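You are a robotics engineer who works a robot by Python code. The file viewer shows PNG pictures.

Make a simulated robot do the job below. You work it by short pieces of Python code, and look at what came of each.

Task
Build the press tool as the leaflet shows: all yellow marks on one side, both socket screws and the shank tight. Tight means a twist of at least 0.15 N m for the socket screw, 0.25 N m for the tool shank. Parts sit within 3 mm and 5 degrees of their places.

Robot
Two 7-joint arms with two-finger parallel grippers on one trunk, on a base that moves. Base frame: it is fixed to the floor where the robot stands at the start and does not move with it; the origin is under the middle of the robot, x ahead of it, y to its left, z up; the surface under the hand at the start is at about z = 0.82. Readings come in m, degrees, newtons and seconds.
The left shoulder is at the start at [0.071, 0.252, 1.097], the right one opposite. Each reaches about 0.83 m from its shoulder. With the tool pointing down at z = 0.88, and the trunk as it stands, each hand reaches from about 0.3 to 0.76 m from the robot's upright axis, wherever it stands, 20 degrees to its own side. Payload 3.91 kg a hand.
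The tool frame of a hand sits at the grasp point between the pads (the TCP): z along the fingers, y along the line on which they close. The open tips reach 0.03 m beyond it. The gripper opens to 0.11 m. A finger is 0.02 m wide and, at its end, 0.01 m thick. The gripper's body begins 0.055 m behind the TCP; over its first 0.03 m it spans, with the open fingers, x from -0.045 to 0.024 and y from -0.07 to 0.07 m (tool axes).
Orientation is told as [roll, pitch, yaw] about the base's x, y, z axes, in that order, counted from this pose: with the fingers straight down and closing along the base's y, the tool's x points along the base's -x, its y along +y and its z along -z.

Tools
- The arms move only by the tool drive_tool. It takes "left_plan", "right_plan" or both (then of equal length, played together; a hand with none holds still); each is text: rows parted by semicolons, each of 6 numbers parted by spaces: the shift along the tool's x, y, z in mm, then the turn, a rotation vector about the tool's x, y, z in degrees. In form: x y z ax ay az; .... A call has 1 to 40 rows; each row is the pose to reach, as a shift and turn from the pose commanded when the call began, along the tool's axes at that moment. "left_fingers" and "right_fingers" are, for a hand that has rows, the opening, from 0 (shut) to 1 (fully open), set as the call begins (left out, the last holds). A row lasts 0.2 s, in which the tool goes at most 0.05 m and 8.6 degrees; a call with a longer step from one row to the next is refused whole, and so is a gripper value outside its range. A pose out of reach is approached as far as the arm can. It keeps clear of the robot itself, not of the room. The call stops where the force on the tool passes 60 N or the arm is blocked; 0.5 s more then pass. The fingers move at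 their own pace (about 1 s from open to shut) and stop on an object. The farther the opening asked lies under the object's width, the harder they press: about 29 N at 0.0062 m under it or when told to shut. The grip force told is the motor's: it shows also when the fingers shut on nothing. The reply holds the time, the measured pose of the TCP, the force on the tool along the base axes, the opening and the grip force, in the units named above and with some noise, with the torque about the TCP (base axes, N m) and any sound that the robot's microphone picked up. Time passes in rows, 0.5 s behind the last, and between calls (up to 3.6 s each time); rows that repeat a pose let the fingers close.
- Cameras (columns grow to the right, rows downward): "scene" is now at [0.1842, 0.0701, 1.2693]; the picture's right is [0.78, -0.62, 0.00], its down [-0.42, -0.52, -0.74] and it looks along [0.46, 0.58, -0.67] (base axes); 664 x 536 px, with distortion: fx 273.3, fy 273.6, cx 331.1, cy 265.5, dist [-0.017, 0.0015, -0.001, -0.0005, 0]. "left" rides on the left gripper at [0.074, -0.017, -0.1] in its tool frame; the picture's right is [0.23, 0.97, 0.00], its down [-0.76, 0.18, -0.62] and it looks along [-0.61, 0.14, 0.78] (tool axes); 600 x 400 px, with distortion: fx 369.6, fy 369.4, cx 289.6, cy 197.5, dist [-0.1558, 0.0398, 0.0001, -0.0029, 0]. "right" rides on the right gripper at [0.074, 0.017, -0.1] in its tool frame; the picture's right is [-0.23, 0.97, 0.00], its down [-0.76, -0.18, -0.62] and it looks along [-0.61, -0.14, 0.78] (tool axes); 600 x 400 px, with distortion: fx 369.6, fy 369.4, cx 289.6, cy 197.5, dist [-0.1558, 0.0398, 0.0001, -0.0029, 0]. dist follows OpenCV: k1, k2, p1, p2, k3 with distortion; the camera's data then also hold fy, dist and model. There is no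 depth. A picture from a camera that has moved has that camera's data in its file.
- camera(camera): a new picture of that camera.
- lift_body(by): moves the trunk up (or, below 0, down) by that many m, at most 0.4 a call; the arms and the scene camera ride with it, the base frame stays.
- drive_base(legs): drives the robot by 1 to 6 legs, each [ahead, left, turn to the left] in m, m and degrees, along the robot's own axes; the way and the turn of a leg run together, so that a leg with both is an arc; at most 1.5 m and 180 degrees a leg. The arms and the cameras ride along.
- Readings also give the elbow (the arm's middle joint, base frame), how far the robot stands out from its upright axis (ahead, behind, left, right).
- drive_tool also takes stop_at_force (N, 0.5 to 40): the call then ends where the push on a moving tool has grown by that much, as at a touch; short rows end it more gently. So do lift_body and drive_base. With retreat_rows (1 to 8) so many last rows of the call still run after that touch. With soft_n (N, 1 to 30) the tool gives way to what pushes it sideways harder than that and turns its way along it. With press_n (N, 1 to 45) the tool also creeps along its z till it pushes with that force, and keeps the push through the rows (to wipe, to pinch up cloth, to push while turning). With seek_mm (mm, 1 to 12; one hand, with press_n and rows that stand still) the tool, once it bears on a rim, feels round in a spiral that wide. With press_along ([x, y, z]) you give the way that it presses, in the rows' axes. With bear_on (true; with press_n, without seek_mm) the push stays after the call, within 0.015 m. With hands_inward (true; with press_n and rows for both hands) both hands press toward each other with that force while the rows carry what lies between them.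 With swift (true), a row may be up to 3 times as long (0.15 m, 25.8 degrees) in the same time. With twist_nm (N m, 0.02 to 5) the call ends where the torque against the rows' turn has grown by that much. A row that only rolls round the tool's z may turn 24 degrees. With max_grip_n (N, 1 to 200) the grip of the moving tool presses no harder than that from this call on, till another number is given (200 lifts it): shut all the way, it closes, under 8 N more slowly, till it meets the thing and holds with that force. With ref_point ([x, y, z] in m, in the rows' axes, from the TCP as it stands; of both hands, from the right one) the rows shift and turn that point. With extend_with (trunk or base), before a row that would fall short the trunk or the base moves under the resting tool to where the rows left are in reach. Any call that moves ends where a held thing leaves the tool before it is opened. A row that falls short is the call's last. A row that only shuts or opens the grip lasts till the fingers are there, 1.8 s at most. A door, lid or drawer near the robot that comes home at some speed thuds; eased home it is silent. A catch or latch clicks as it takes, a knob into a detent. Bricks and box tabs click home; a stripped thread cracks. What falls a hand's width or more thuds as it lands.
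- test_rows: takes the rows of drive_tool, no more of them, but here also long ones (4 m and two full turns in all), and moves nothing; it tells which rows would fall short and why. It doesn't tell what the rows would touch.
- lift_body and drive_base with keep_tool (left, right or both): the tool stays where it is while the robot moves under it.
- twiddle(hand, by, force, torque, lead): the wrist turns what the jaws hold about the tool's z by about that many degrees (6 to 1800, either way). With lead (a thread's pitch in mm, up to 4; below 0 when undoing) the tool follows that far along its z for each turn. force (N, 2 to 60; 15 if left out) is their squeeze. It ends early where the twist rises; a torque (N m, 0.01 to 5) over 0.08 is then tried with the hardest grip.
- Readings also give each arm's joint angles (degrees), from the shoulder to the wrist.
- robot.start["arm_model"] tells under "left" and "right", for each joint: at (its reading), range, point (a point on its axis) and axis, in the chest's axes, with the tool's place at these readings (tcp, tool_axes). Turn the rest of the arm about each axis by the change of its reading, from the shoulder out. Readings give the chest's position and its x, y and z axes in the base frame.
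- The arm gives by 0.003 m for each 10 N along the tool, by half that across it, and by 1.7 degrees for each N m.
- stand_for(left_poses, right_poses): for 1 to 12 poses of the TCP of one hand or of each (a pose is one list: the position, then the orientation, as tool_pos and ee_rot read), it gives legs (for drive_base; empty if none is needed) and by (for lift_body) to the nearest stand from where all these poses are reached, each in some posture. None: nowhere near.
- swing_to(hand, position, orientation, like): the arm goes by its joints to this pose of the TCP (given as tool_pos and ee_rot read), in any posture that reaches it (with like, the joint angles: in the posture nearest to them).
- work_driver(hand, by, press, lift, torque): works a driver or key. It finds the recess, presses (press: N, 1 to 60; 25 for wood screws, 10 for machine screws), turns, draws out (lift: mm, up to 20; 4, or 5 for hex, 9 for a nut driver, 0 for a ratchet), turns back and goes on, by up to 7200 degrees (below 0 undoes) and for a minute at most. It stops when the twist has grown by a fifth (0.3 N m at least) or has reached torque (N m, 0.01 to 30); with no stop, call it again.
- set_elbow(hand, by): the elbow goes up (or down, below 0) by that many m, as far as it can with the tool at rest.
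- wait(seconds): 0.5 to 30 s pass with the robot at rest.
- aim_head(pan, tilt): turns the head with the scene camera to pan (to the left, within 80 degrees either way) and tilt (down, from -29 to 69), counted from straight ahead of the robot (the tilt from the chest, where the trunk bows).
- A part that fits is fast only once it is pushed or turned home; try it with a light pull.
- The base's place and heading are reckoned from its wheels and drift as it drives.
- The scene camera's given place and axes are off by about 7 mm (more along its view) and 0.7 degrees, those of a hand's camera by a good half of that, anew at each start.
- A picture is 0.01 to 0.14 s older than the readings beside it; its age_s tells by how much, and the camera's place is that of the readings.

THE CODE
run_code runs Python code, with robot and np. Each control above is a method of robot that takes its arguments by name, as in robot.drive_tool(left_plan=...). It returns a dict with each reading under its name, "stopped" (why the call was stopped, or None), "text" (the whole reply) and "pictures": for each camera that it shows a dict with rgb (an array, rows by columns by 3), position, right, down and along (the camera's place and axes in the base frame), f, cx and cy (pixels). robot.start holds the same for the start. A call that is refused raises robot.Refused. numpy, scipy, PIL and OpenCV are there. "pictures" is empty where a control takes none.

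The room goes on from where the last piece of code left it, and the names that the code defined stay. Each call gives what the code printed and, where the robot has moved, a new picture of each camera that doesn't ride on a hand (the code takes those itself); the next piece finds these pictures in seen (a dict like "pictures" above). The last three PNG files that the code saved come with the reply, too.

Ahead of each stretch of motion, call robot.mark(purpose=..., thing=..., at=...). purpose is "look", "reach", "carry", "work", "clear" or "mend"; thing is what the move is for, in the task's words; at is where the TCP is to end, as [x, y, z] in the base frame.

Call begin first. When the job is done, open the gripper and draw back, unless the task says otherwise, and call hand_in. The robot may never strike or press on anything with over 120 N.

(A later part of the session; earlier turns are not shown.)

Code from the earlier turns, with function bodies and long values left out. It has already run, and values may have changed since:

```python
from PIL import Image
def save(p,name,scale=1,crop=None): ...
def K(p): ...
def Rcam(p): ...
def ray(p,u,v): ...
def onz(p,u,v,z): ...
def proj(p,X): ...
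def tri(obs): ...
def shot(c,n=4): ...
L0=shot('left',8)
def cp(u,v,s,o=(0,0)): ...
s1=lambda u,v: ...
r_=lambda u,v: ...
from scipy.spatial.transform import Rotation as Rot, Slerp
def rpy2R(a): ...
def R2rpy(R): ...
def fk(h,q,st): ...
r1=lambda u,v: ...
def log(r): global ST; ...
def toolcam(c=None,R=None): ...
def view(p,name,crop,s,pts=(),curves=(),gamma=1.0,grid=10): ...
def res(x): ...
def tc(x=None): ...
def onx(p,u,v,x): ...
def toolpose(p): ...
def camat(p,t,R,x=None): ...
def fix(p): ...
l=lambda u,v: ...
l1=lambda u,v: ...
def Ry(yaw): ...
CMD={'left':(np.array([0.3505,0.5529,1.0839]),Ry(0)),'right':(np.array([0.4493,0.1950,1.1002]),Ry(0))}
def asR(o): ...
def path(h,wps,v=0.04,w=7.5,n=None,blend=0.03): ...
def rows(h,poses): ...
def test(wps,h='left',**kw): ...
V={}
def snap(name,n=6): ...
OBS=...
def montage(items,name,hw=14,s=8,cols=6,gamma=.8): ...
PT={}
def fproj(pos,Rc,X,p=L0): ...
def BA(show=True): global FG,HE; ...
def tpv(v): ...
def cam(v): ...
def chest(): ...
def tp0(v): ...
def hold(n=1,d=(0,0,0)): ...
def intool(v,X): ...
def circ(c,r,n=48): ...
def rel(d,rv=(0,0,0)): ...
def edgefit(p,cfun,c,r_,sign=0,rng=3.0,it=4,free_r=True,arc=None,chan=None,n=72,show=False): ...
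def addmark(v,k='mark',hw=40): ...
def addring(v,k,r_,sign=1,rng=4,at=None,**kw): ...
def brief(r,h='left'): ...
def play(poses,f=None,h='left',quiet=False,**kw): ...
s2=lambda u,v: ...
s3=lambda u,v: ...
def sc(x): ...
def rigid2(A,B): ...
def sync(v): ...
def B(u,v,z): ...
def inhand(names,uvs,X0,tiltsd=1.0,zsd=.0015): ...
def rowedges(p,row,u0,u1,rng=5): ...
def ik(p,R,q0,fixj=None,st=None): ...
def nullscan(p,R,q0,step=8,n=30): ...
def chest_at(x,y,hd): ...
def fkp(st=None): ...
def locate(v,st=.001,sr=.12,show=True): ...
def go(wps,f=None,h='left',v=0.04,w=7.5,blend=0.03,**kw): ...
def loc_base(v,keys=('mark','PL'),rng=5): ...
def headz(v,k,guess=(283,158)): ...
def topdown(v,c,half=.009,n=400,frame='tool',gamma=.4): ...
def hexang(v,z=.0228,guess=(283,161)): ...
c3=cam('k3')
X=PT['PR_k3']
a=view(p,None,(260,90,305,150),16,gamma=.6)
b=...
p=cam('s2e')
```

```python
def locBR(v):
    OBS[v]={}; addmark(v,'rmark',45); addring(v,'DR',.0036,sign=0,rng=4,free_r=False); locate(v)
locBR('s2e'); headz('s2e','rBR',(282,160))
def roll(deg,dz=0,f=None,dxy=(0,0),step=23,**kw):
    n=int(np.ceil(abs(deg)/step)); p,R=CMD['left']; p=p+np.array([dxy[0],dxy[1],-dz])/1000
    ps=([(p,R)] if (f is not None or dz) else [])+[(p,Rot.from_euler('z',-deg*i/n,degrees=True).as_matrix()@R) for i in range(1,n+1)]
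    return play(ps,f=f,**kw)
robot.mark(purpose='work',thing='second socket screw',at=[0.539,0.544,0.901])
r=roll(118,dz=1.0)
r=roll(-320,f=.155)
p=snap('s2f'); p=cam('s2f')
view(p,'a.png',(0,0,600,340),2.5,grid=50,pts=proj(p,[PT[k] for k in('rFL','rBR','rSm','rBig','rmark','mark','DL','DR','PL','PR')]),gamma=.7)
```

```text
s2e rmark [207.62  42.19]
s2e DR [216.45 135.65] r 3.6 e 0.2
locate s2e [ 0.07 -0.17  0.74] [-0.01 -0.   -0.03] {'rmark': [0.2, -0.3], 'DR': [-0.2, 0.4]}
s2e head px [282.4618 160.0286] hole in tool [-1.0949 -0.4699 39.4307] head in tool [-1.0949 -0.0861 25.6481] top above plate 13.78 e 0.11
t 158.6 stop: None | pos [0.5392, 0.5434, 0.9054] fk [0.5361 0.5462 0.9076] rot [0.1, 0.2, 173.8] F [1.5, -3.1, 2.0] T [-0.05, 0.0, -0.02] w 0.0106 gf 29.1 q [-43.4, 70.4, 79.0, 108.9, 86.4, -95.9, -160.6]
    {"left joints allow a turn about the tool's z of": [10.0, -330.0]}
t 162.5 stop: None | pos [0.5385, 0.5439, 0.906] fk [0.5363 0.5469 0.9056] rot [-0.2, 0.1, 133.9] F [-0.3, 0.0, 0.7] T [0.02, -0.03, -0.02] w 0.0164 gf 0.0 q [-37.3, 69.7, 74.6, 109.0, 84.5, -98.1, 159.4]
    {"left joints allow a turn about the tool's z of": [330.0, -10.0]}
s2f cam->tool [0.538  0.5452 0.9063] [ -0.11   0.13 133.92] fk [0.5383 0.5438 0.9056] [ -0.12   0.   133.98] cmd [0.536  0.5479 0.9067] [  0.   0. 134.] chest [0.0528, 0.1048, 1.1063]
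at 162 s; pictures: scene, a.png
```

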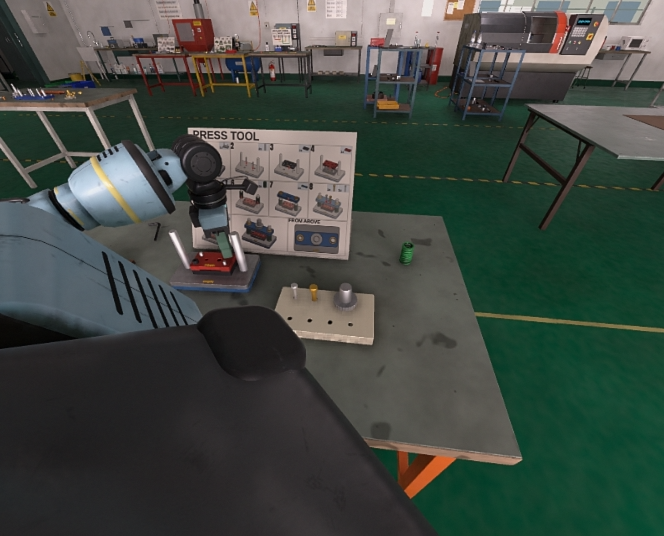

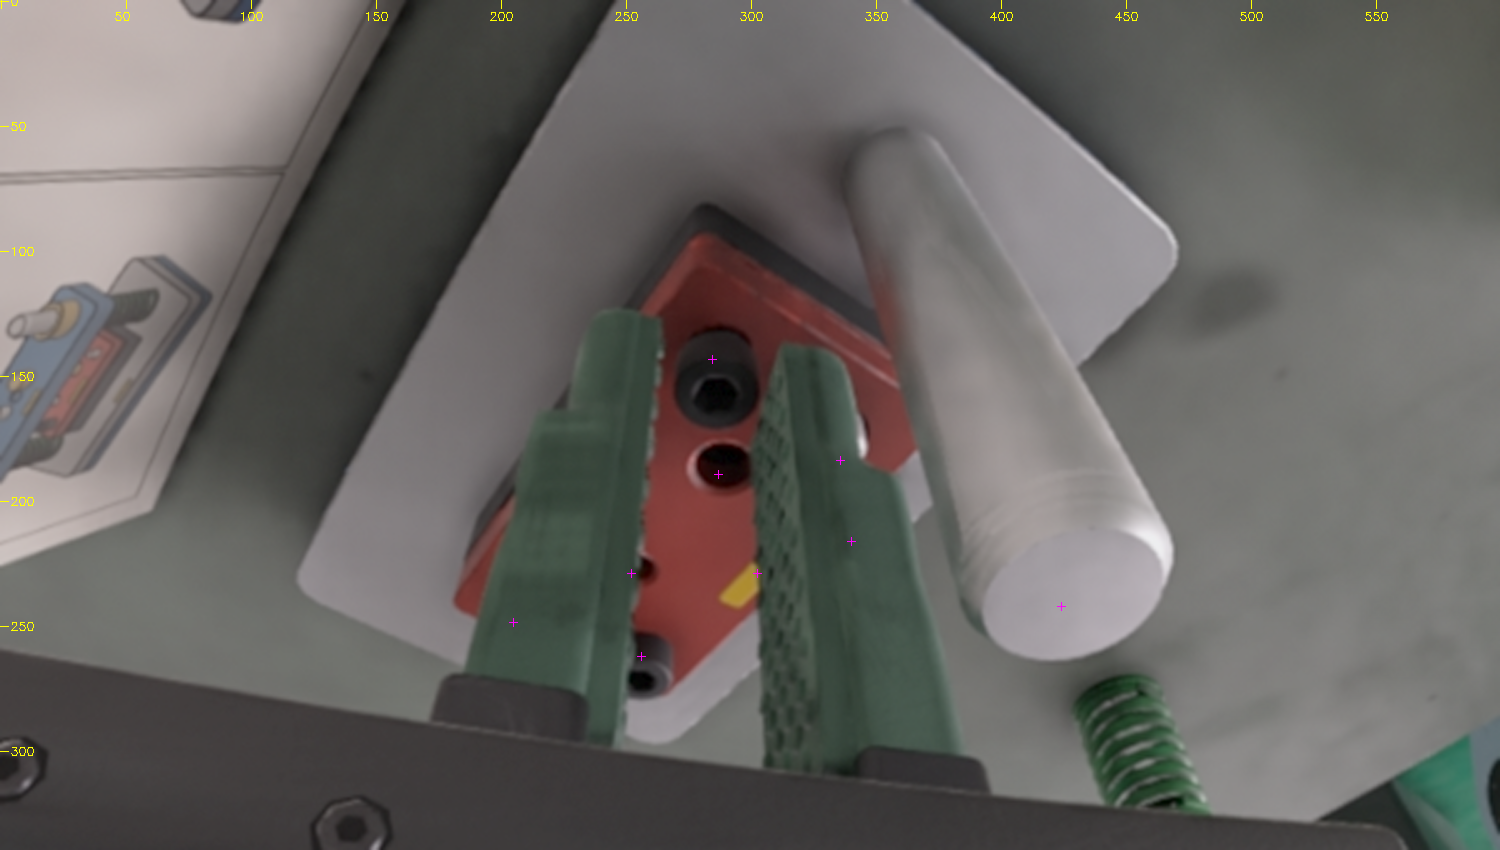

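```python
def locR(v,at=None):
    OBS[v]={}; addring(v,'PR',.008,sign=0,rng=6,at=at,free_r=False); locate(v)
OBS['s2f']={'rBig':cp(721,467,2.5),'dotB':cp(1280,374,2.5)}; addring('s2f','PR',.008,sign=0,rng=4,at=(429,238)); locate('s2f'); headz('s2f','rBR',(286.5,157)); hexang('s2f',.024,(286.5,157))
d=(PT['rBR']-tpv('s2f')[0])*1e3; print(d)
r=roll(320,dz=1.6,f=0,dxy=d[:2]*.6); r=roll(-320,f=.155,quiet=True)
r=roll(320,dz=1.1,f=0); r=roll(-320,f=.155)
p=snap('s2g'); locR('s2g',(429,248)); headz('s2g','rBR',(284,160)); hexang('s2g',.023,(284,160)); p=cam('s2g')
view(p,'a.png',(150,60,490,300),4,pts=proj(p,[PT[k] for k in('rFL','rBR','rSm','rBig','PR')]),gamma=.6)
```

```text
s2f PR [428.94 238.9 ] r 7.87 e 0.11
locate s2f [-0.26  1.13  0.3 ] [-0.06  0.03  0.34] {'rBig': [0.2, 0.9], 'dotB': [0.4, -0.7], 'PR': [-0.2, -0.1]}
s2f head px [286.1591 157.0429] hole in tool [ 1.0776  0.9868 36.8306] head in tool [ 1.0776  0.8896 24.7707] top above plate 12.06 e 0.1
s2f hex in tool 11.3 clockwise in world 57.0 amp 0.55
[  0.0816  -1.449  -36.8296]
t 165.9 stop: None | pos [0.5377, 0.5437, 0.9052] fk [0.5348 0.5463 0.9048] rot [0.1, -0.1, 173.8] F [-2.8, -0.9, 0.2] T [-0.07, 0.09, 0.01] w 0.0105 gf 28.6 q [-44.7, 70.3, 79.9, 109.2, 86.6, -95.6, -160.4]
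    {"left joints allow a turn about the tool's z of": [10.0, -330.0]}
t 173.1 stop: None | pos [0.5383, 0.5432, 0.9038] fk [0.5358 0.5458 0.904 ] rot [0.2, -0.2, 173.6] F [-2.8, -1.7, 2.4] T [-0.01, 0.01, 0.0] w 0.0105 gf 28.7 q [-42.9, 70.3, 78.4, 108.8, 86.4, -96.0, -160.7]
    {"left joints allow a turn about the tool's z of": [10.0, -330.0]}
t 177.2 stop: None | pos [0.5387, 0.5437, 0.9037] fk [0.5367 0.546  0.9039] rot [-0.2, 0.0, 134.0] F [-0.5, 0.1, -1.1] T [0.02, 0.0, 0.0] w 0.0167 gf 0.1 q [-35.3, 69.7, 73.4, 109.0, 84.1, -98.9, 159.6]
    {"left joints allow a turn about the tool's z of": [330.0, -10.0]}
s2g cam->tool [0.5395 0.5436 0.9033] [ -0.11  -0.02 134.03] fk [0.5387 0.543  0.9039] [ -0.1   -0.09 134.08] cmd [0.536  0.5471 0.904 ] [  0.   0. 134.] chest [0.0528, 0.1048, 1.1042]
s2g PR [426.6  250.22] r 8.0 e 0.25
locate s2g [ 0.17  0.73 -0.05] [-0.01  0.    0.  ] {'PR': [-0.0, 0.0]}
s2g head px [283.7742 159.378 ] hole in tool [-0.3209  0.6936 34.7906] head in tool [-0.3209  0.2671 25.0538] top above plate 9.74 e 0.1
s2g hex in tool 15.1 clockwise in world 1.1 amp 0.18
at 177 s; pictures: scene, a.png
```

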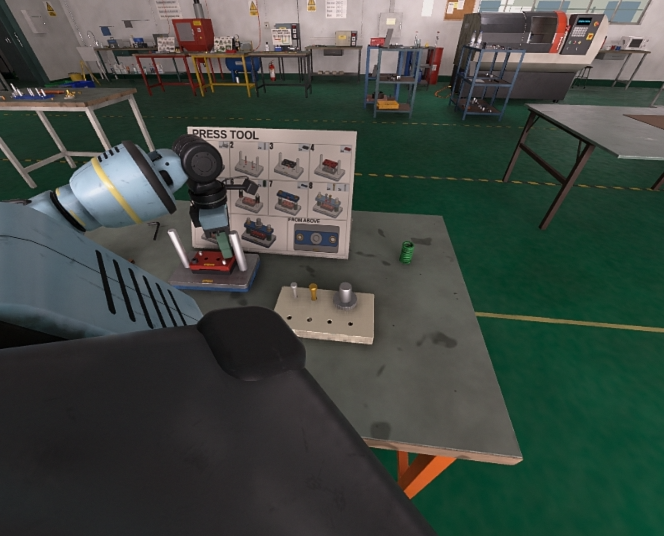

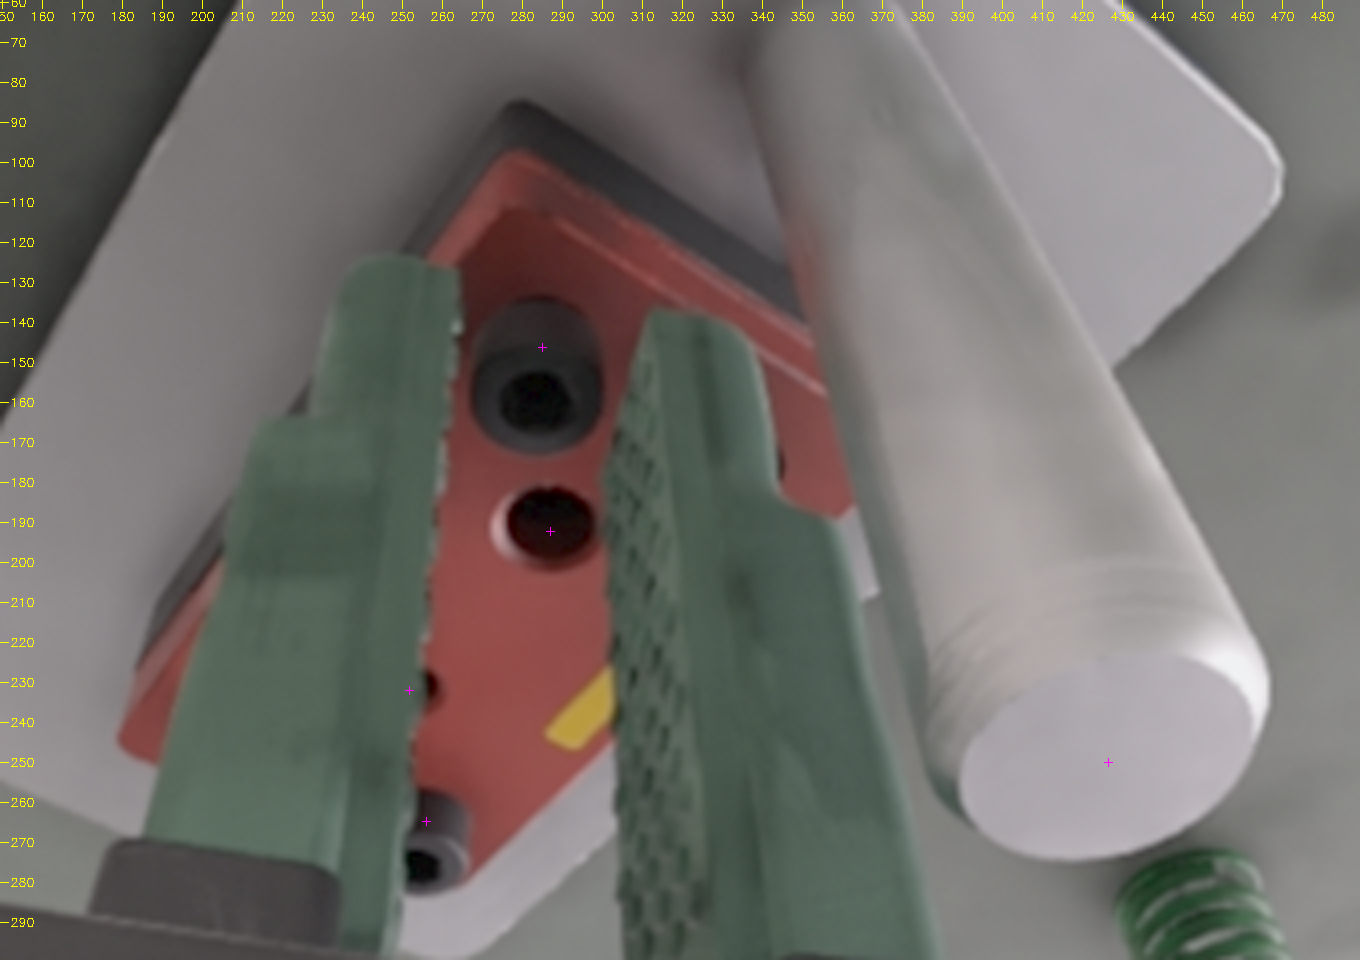

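```python
r=roll(320,dz=1.2,f=0,dxy=(-.35,-.15))
if r['left_torque'][2]<0.06:
    r=roll(-320,f=.155,quiet=True); r=roll(320,dz=1.1,f=0)
p=snap('s2h',20); p=cam('s2h'); hexang('s2h',.023,(283,160))
view(p,'a.png',(0,0,600,340),2.5,grid=50,pts=proj(p,[PT[k] for k in('rFL','rBR','rSm','rBig','rmark','mark','DL','DR','PL','PR')]),gamma=.7)
```

```text
t 180.6 stop: None | pos [0.5398, 0.544, 0.9014] fk [0.5373 0.5451 0.9015] rot [0.0, 0.1, 173.8] F [0.5, 0.6, 0.4] T [0.03, -0.03, 0.03] w 0.012 gf 28.5 q [-42.7, 70.2, 78.3, 109.1, 86.1, -95.8, -160.5]
    {"left joints allow a turn about the tool's z of": [10.0, -330.0]}
t 187.7 stop: None | pos [0.5388, 0.5427, 0.9009] fk [0.5359 0.546  0.9009] rot [0.0, -0.1, 173.8] F [-0.5, 3.5, 0.1] T [0.16, 0.0, 0.02] w 0.0121 gf 28.8 q [-41.8, 70.2, 77.0, 109.1, 85.6, -95.9, -160.4]
    {"left joints allow a turn about the tool's z of": [10.0, -330.0]}
s2h cam->tool [0.5379 0.5437 0.9004] [  0.01  -0.03 173.75] fk [0.5379 0.5429 0.9009] [ -0.01  -0.09 173.77] cmd [0.5357 0.5469 0.9017] [  0.   0. 174.] chest [0.0526, 0.1056, 1.1052]
s2h hex in tool 40.8 clockwise in world 47.1 amp 0.19
at 188 s; pictures: scene, a.png
```

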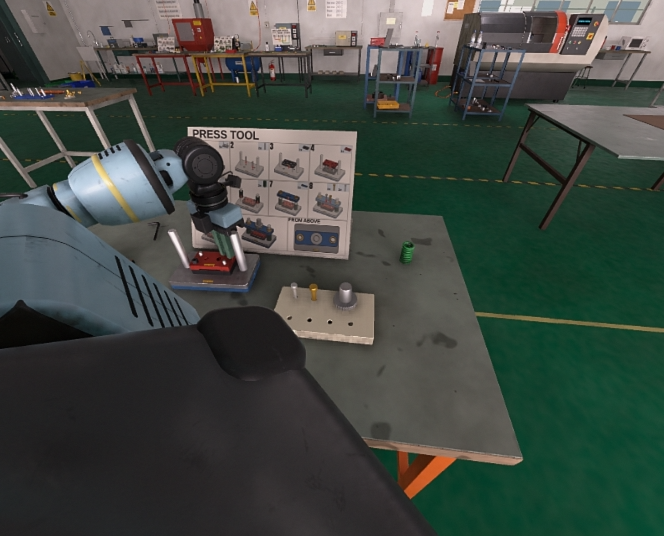

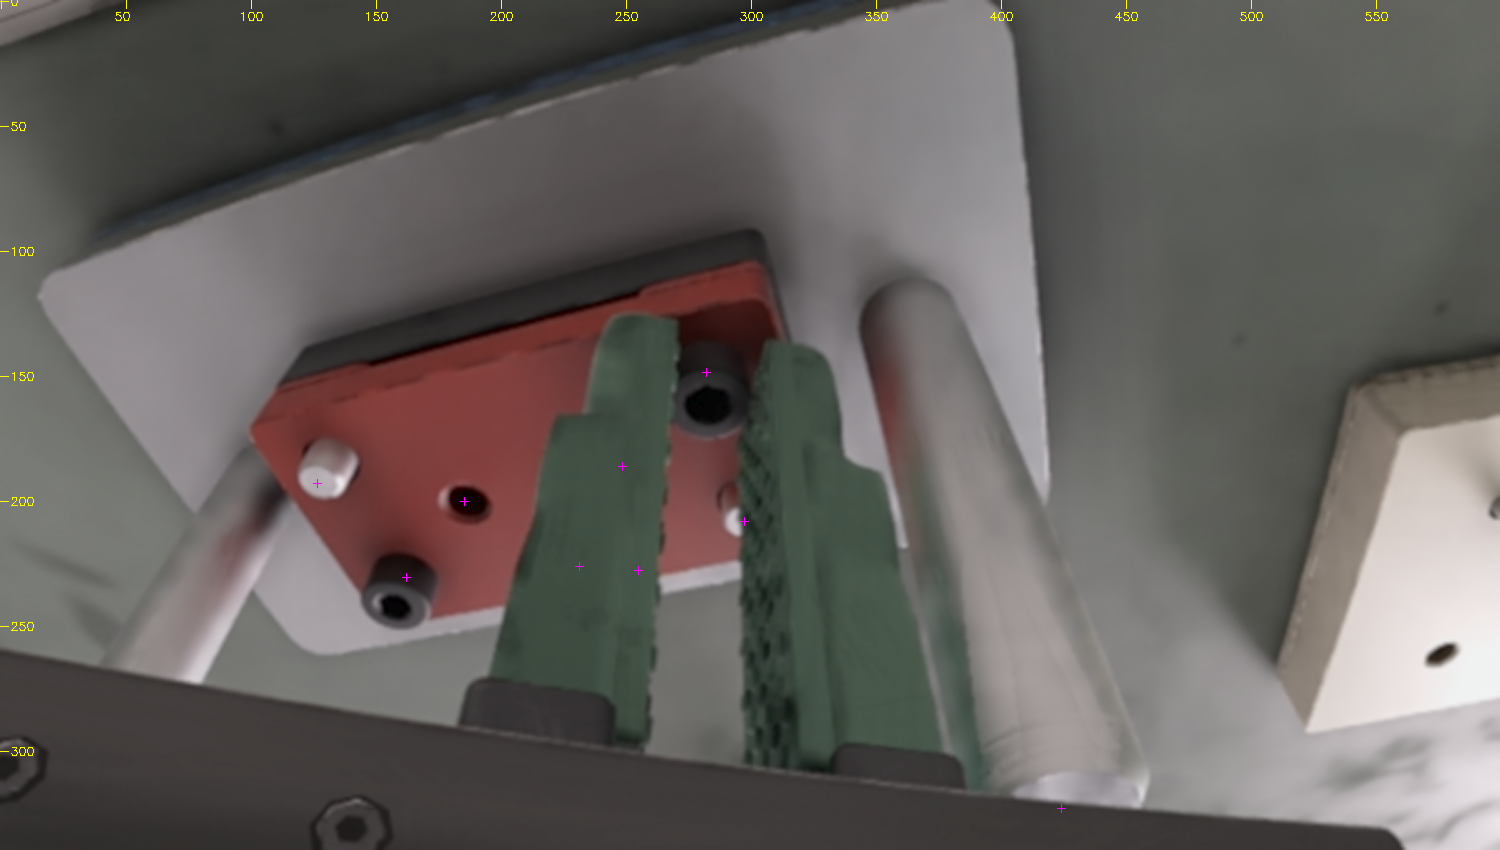

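```python
r=roll(-320,f=.155,quiet=True); p=snap('s2i',20); hexang('s2i',.023,(283,160))
r=roll(320,dz=.4,f=0,dxy=(0,.2))
p=snap('s2j',20); p=cam('s2j'); T=[topdown(v,hexang(v)) for v in('s2h','s2i','s2j')]; Image.fromarray(np.hstack(T)).save('b.png')
a=view(V['s2h'],None,(240,90,330,210),8,gamma=.45); b=view(p,None,(240,90,330,210),8,gamma=.45); Image.fromarray(np.hstack([a,b])).save('a.png')
```

```text
s2i cam->tool [0.5398 0.5448 0.9008] [  0.08   0.04 133.94] fk [0.5379 0.5431 0.9011] [  0.13   0.06 134.02] cmd [0.5357 0.5469 0.9017] [  0.   0. 134.] chest [0.0525, 0.1053, 1.1052]
s2i hex in tool 56.5 clockwise in world 42.6 amp 0.40
t 195.2 stop: None | pos [0.5386, 0.5429, 0.9012] fk [0.5377 0.5457 0.9018] rot [0.1, 0.1, 173.6] F [-0.3, -1.8, -0.9] T [-0.05, -0.04, -0.06] w 0.0116 gf 29.2 q [-40.4, 69.8, 75.9, 109.1, 85.2, -95.9, -160.9]
    {"left joints allow a turn about the tool's z of": [10.0, -330.0]}
s2j cam->tool [0.5393 0.5441 0.9002] [  0.23   0.28 173.63] fk [0.5397 0.5427 0.9018] [  0.2    0.31 173.56] cmd [0.5357 0.5471 0.9013] [  0.   0. 174.] chest [0.054, 0.1047, 1.107]
s2h hex in tool 40.4 clockwise in world 46.8 amp 0.20
s2i hex in tool 56.6 clockwise in world 42.7 amp 0.39
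s2j hex in tool 4.1 clockwise in world 10.6 amp 0.14
at 195 s; pictures: scene, b.png, a.png
```

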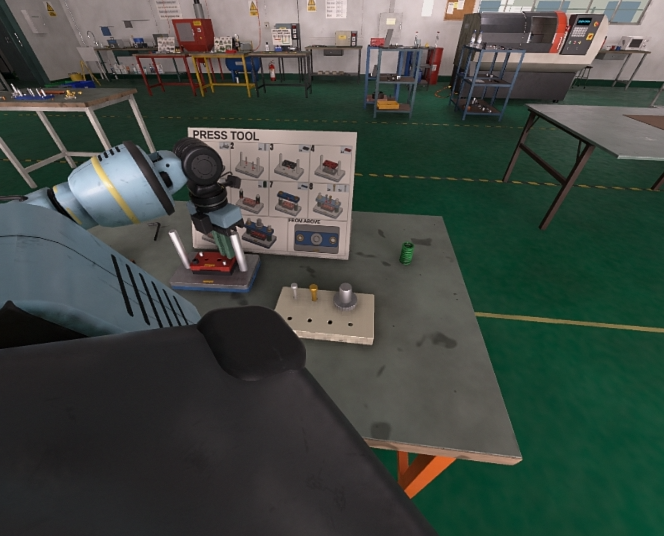

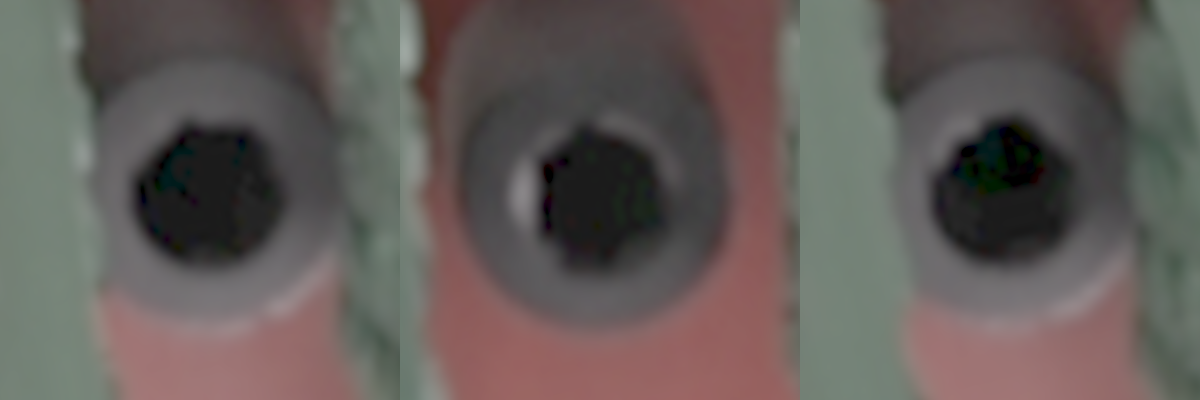

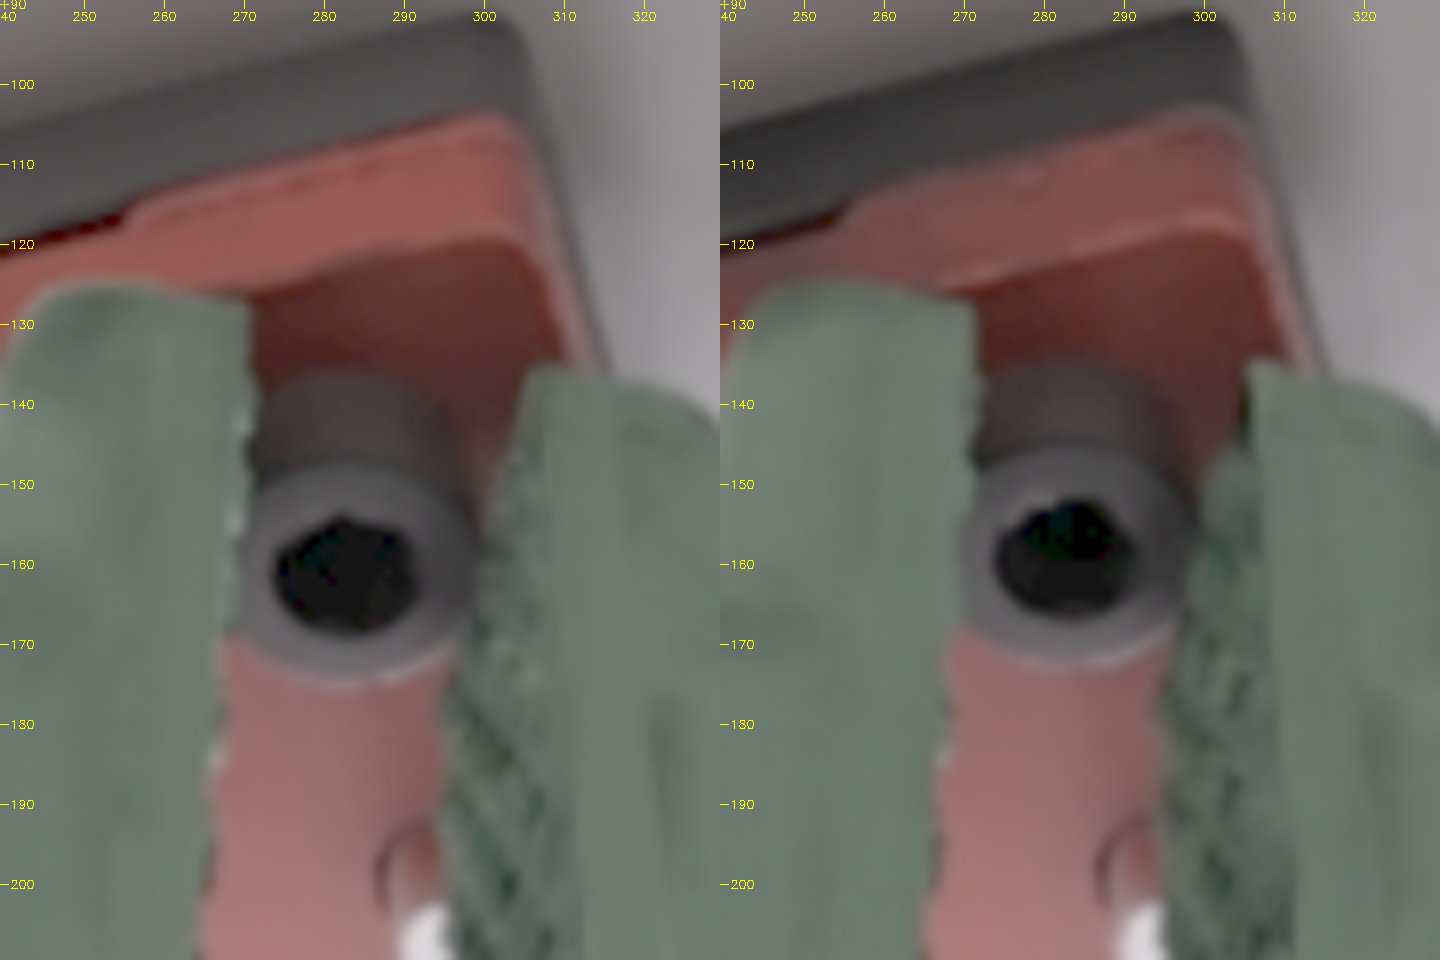

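```python
r=roll(-180,f=.155,quiet=True); p=snap('s2k',20)
r=roll(180,dz=.6,f=0)
p=snap('s2l',20); p=cam('s2l'); T=[topdown(v,hexang(v)) for v in('s2j','s2k','s2l')]; Image.fromarray(np.hstack(T)).save('b.png')
a=view(V['s2j'],None,(240,90,330,210),8,gamma=.45); b=view(p,None,(240,90,330,210),8,gamma=.45); Image.fromarray(np.hstack([a,b])).save('a.png')
```

```text
s2k cam->tool [0.5385 0.5441 0.9011] [ 0.15 -0.09 -6.11] fk [0.5397 0.5433 0.9017] [ 0.19 -0.12 -6.  ] cmd [0.5357 0.5471 0.9013] [ 0.  0. -6.] chest [0.0539, 0.1049, 1.1071]
t 200.2 stop: None | pos [0.5377, 0.5427, 0.901] fk [0.5351 0.5479 0.9015] rot [0.1, 0.1, 173.5] F [0.0, 0.8, 3.7] T [0.03, 0.01, -0.02] w 0.0119 gf 28.6 q [-42.5, 70.0, 78.2, 109.2, 86.0, -96.0, -160.8]
    {"left joints allow a turn about the tool's z of": [10.0, -330.0]}
s2l cam->tool [0.5369 0.5434 0.901 ] [  0.04   0.19 173.5 ] fk [0.5371 0.5448 0.9015] [  0.06   0.01 173.54] cmd [0.5357 0.5471 0.9007] [  0.   0. 174.] chest [0.0529, 0.1063, 1.1027]
s2j hex in tool 4.1 clockwise in world 10.6 amp 0.14
s2k hex in tool 13.6 clockwise in world 19.7 amp 0.47
s2l hex in tool 14.2 clockwise in world 20.8 amp 0.25
at 200 s; pictures: scene, b.png, a.png
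```

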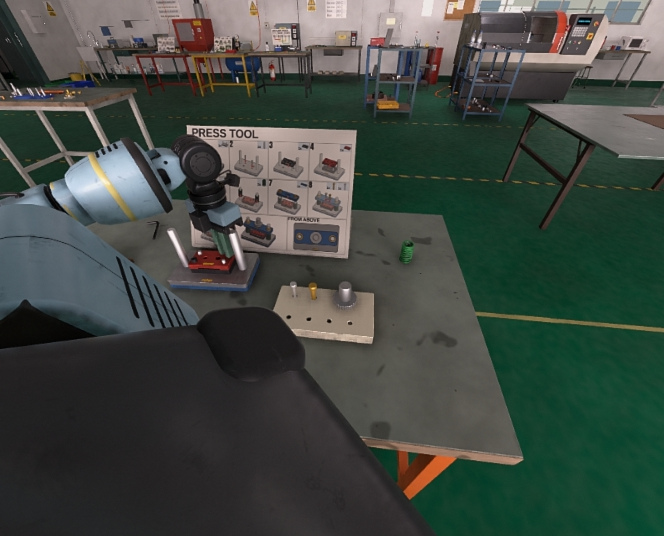

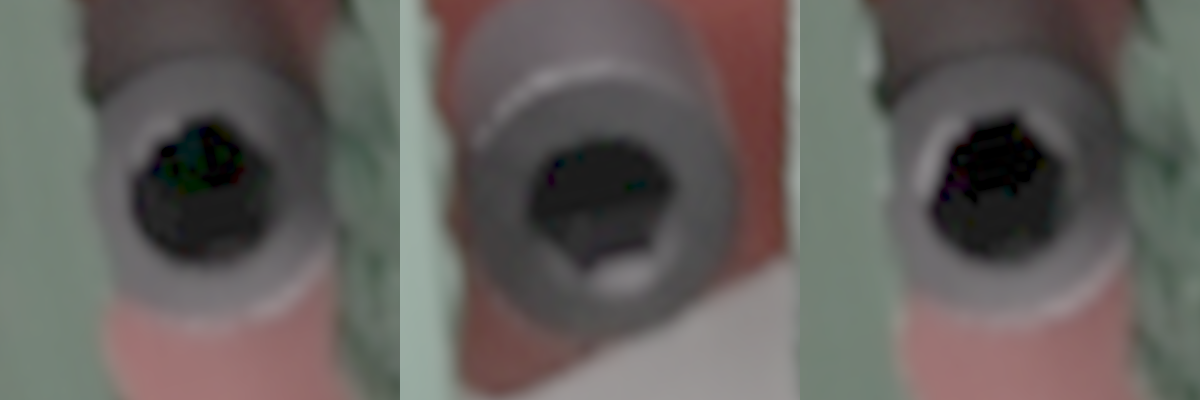

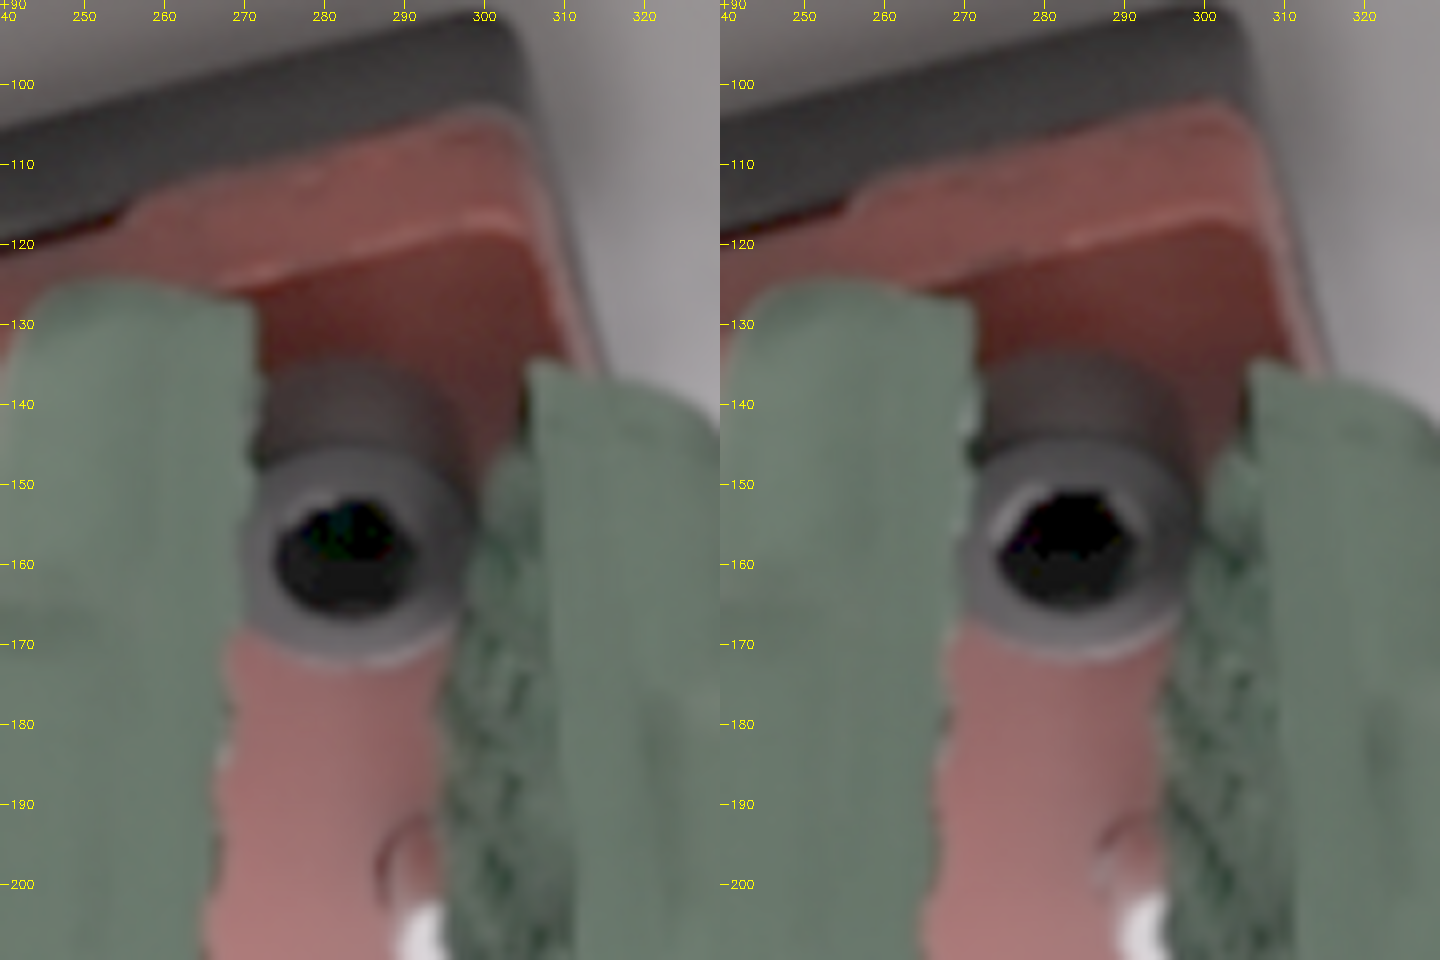

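```python
p=cam('s2k'); view(p,'a.png',(0,0,600,340),2.5,grid=50,pts=proj(p,[PT[k] for k in('rFL','rBR','rSm','rBig','rmark','mark','DL','DR','PL','PR')]),gamma=.7)
p=cam('s2j'); view(p,'b.png',(0,0,600,340),2.5,grid=50,pts=proj(p,[PT[k] for k in('rFL','rBR','rSm','rBig','rmark','mark','DL','DR','PL','PR','d1h')]),gamma=.7)
p=cam('s1i'); view(p,'c.png',(0,0,600,340),2.5,grid=50,pts=proj(p,[PT[k] for k in('rFL','rBR','rSm','rBig','rmark','mark','DL','DR','PL','PR','d1h')]),gamma=.7)
```

```text
at 200 s; pictures: a.png, b.png, c.png
```

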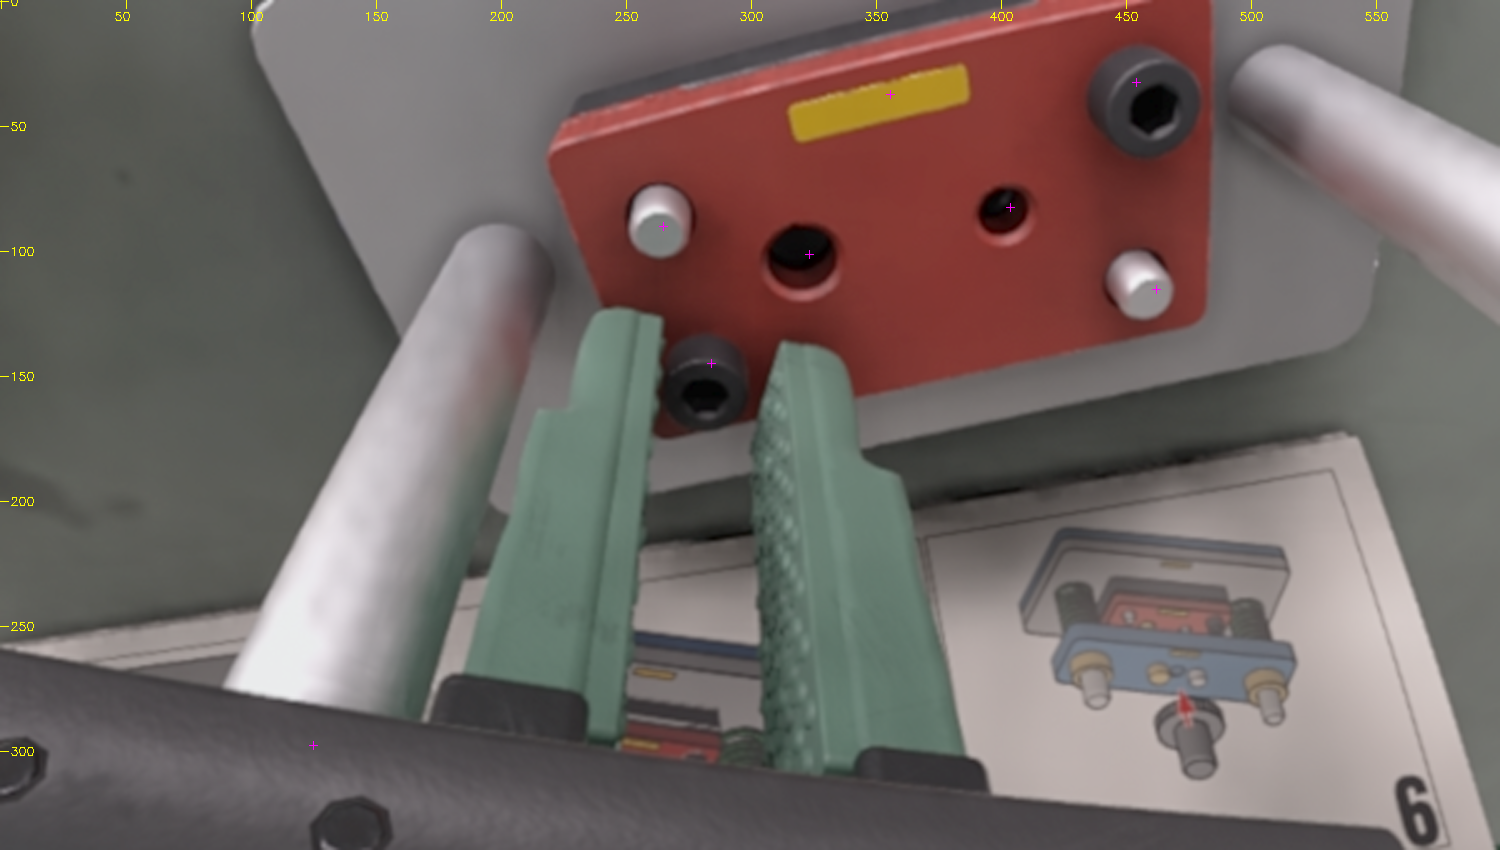

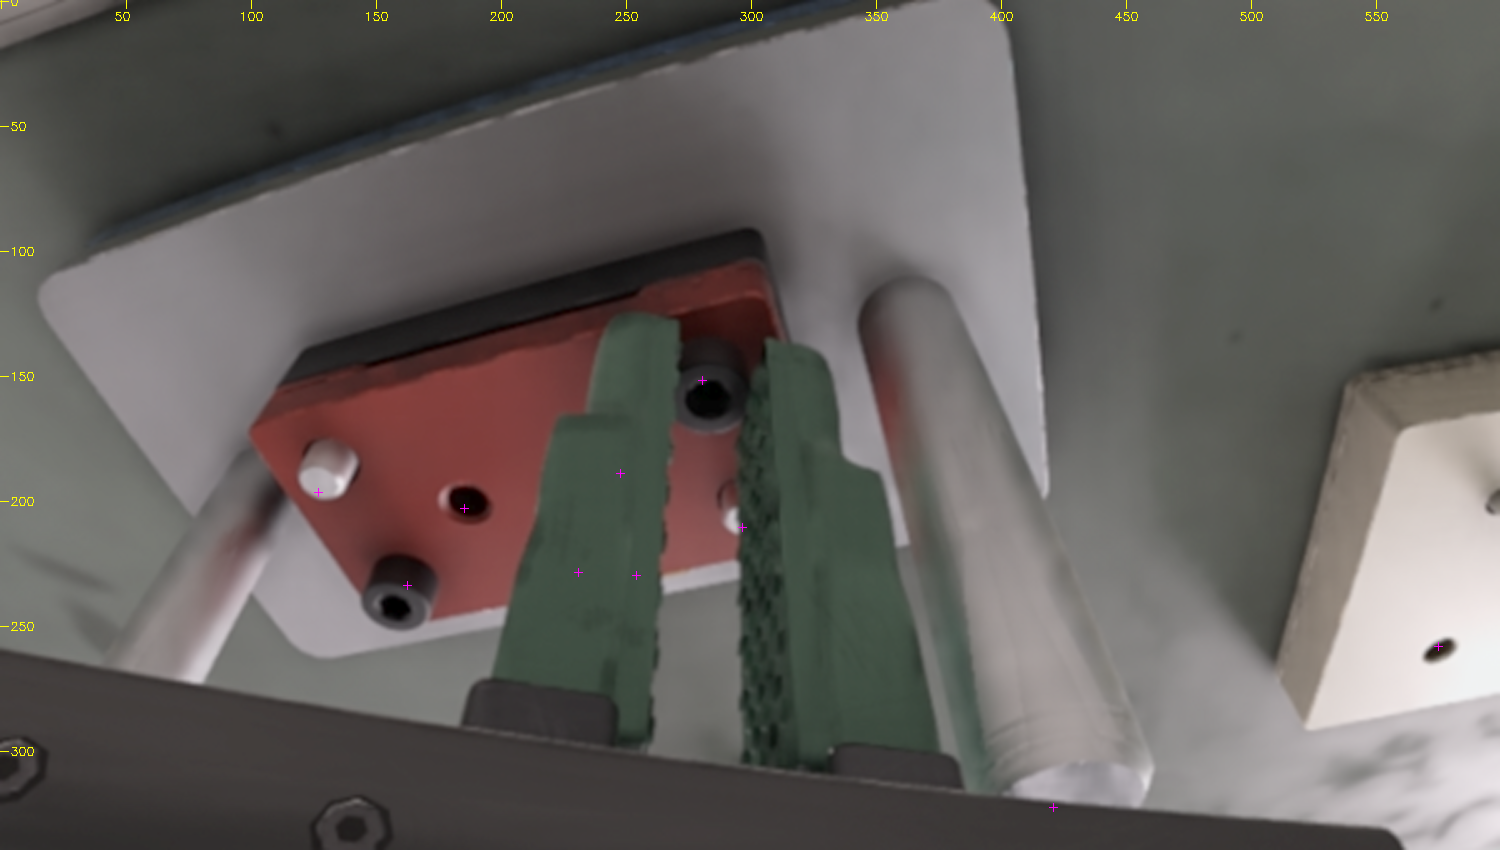

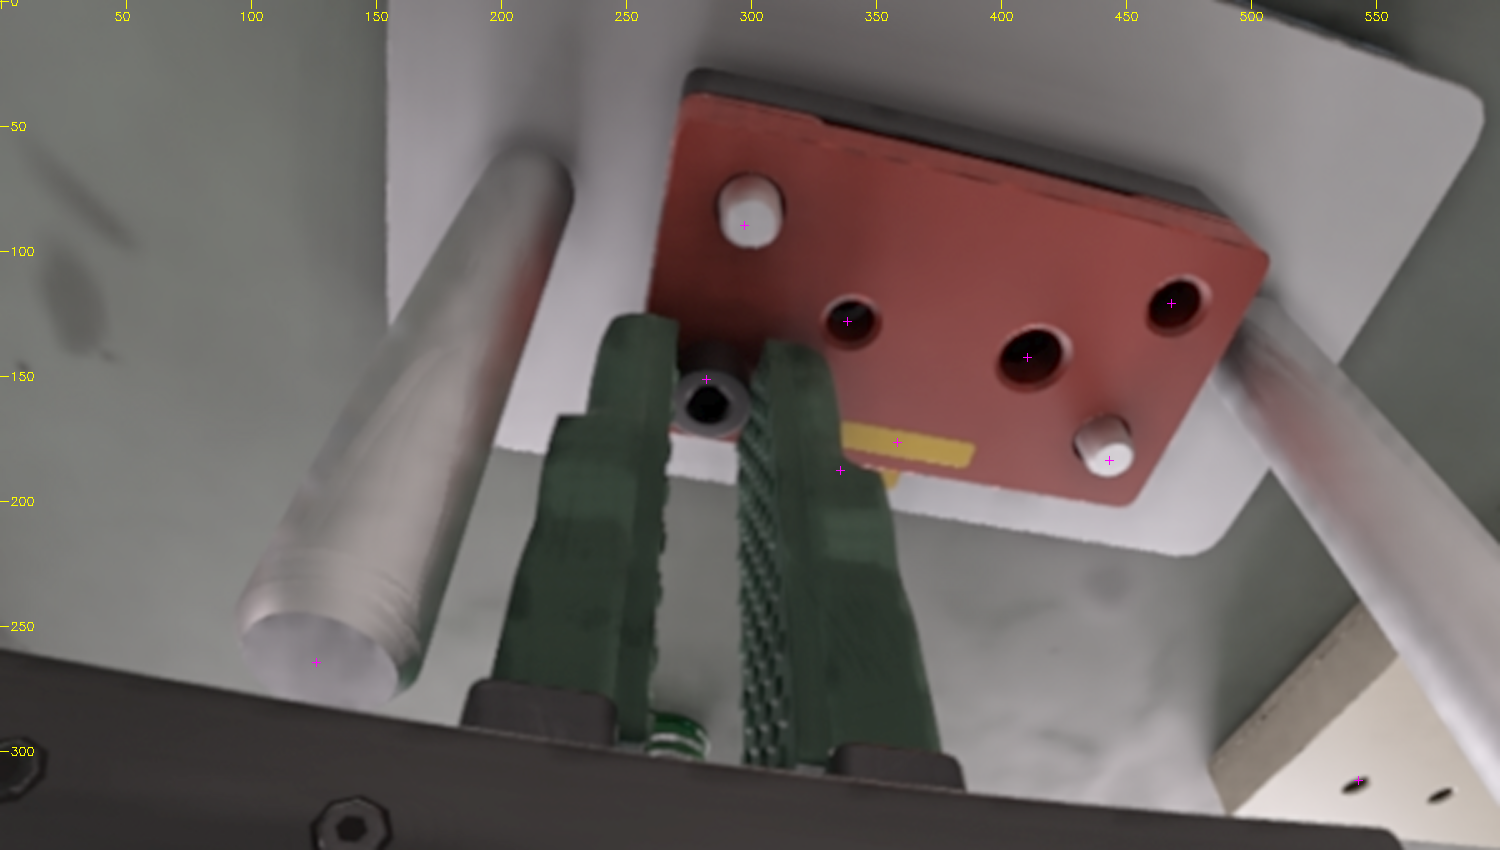

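```python
PT['hFL']=PT['rFL']+[0,0,.008]; PT['hBR']=PT['rBR']+[0,0,.008]; PT['DL2']=PT['DL'].copy(); PT['DR2']=PT['DR'].copy()
OBS['s2k']={'rBig':cp(802,262,2.5),'rSm':cp(1004,215,2.5)}; addmark('s2k','rmark',45)
OBS['s2j']={'rSm':cp(465,504,2.5),'d1h':cp(1439,650,2.5)}
OBS['s1i']={'rSm':cp(852,323,2.5),'rBig':cp(1035,358,2.5),'rBR':cp(1178,305,2.5),'d1h':cp(1355,785,2.5),'d2h':cp(1440,796,2.5)}
for v,k,a,rr,kw in[('s2k','hFL',(1152,111),.0064,dict(arc=(310,150))),('s2k','hBR',(705,396),.0064,dict(arc=(340,170))),('s2j','hFL',(396,606),.0064,dict(arc=(20,200))),('s2j','hBR',(707,397),.0064,dict(arc=(20,160),free_r=False)),('s1i','hFL',(708,403),.0064,dict()),
   ('s2k','DR2',(659,235),.0032,{}),('s2k','DL2',(1149,298),.0032,{}),('s2j','DL2',(321,483),.0032,{}),('s1i','DL2',(752,224),.0032,{}),('s1i','DR2',(1110,459),.0032,{}),('s1i','PL',(320,661),.0065,dict(arc=(130,40)))]:
    addring(v,k,rr,sign=0,rng=2,at=cp(*a,2.5),**kw)
    if k[0]=='D': OBS[v][k]=cp(*a,2.5)
BA(['s2k','s2j','s1i','hFL','hBR','rFL','rBR','rSm','rBig','FL','BR','PL','PR','DL2','DR2'])
```

```text
s2k rmark [351.32  40.66]
s2k hFL [461.02  44.18] r 6.31 e 0.1
s2k hBR [281.98 158.52] r 6.29 e 0.19
s2j hFL [157.16 242.51] r 6.15 e 0.09
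s2j hBR [282.46 157.8 ] r 6.4 e 0.12
s1i hFL [283.67 162.07] r 6.16 e 0.29
s2k DR2 [263.69  93.8 ] r 3.27 e 0.19
s2k DL2 [459.38 119.26] r 3.27 e 0.19
s2j DL2 [127.29 192.83] r 3.36 e 0.1
s1i DL2 [299.77  89.37] r 3.46 e 0.3
s1i DR2 [444.52 183.69] r 3.34 e 0.1
s1i PL [127.31 265.97] r 6.45 e 0.18
HE [0.43 2.58 6.75] [-0.09 -0.09  0.38] sd [0.24 0.15 1.37] [0.04 0.07 0.06] FG [-0.3  -1.65  0.81 -0.16] cost 141.4
F 2.0
s2k [-1.01  0.3  -0.69] [ 0.    0.01 -0.05] rms 0.22 []
s2j [-0.41  0.02 -0.09] [ 0.04 -0.01  0.07] rms 0.29 []
s1i [ 0.11  0.39 -0.4 ] [-0.01  0.01  0.21] rms 0.3 []
  BR [0.5368 0.5462 0.843 ] [0.2 0.2 1.4]
  DL2 [0.5124 0.6094 0.875 ] [0.2 0.2 1.4]
  DR2 [0.512  0.5374 0.8749] [0.2 0.2 1.4]
  FL [0.4854 0.5991 0.843 ] [0.2 0.2 1.4]
  PL [0.4861 0.636  0.9451] [0.2 0.2 1.4]
  PR [0.5364 0.509  0.9451] [0.2 0.2 1.4]
  hBR [0.537  0.5461 0.8761] [0.2 0.2 1.4]
  hFL [0.4856 0.5991 0.8769] [0.2 0.2 1.4]
  rBR [0.5368 0.5459 0.8688] [0.2 0.3 1.4]
  rBig [0.5166 0.5583 0.8687] [0.2 0.2 1.4]
  rFL [0.4851 0.5988 0.8687] [0.2 0.2 1.4]
  rSm [0.5054 0.5862 0.8687] [0.2 0.2 1.4]
at 200 s; pictures: none, as the robot has not moved
```

```python
c0=cam('L0'); lk=lambda u,v:cp(u,v,5,(290,130))
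KE=onz(c0,*lk(1236,566),.824); KB=onz(c0,*lk(1263,735),.824); KS=onz(c0,*lk(1357,697),.824)
print(KE,KB,KS,np.linalg.norm(KE-KB),np.linalg.norm(KS-KB),np.degrees(np.arctan2(*(KE-KB)[1::-1])),np.degrees(np.arctan2(*(KS-KB)[1::-1])),PT['dotA'],PT['d1h'],PT['d2h'])
view(L0,'a.png',(520,230,580,290),14,gamma=.6); S4=shot('scene',16); view(S4,'b.png',(140,212,175,250),22,gamma=.6)
```

```text
[0.5364 0.8309 0.824 ] [0.6046 0.8967 0.824 ] [0.5817 0.9195 0.824 ] 0.09482090676772179 0.032341974109129715 -136.0387191804645 135.16589157348048 [0.3755 0.7197 0.8209] [0.4585 0.3343 0.8432] [0.471  0.2964 0.8432]
at 200 s; pictures: a.png, b.png
```

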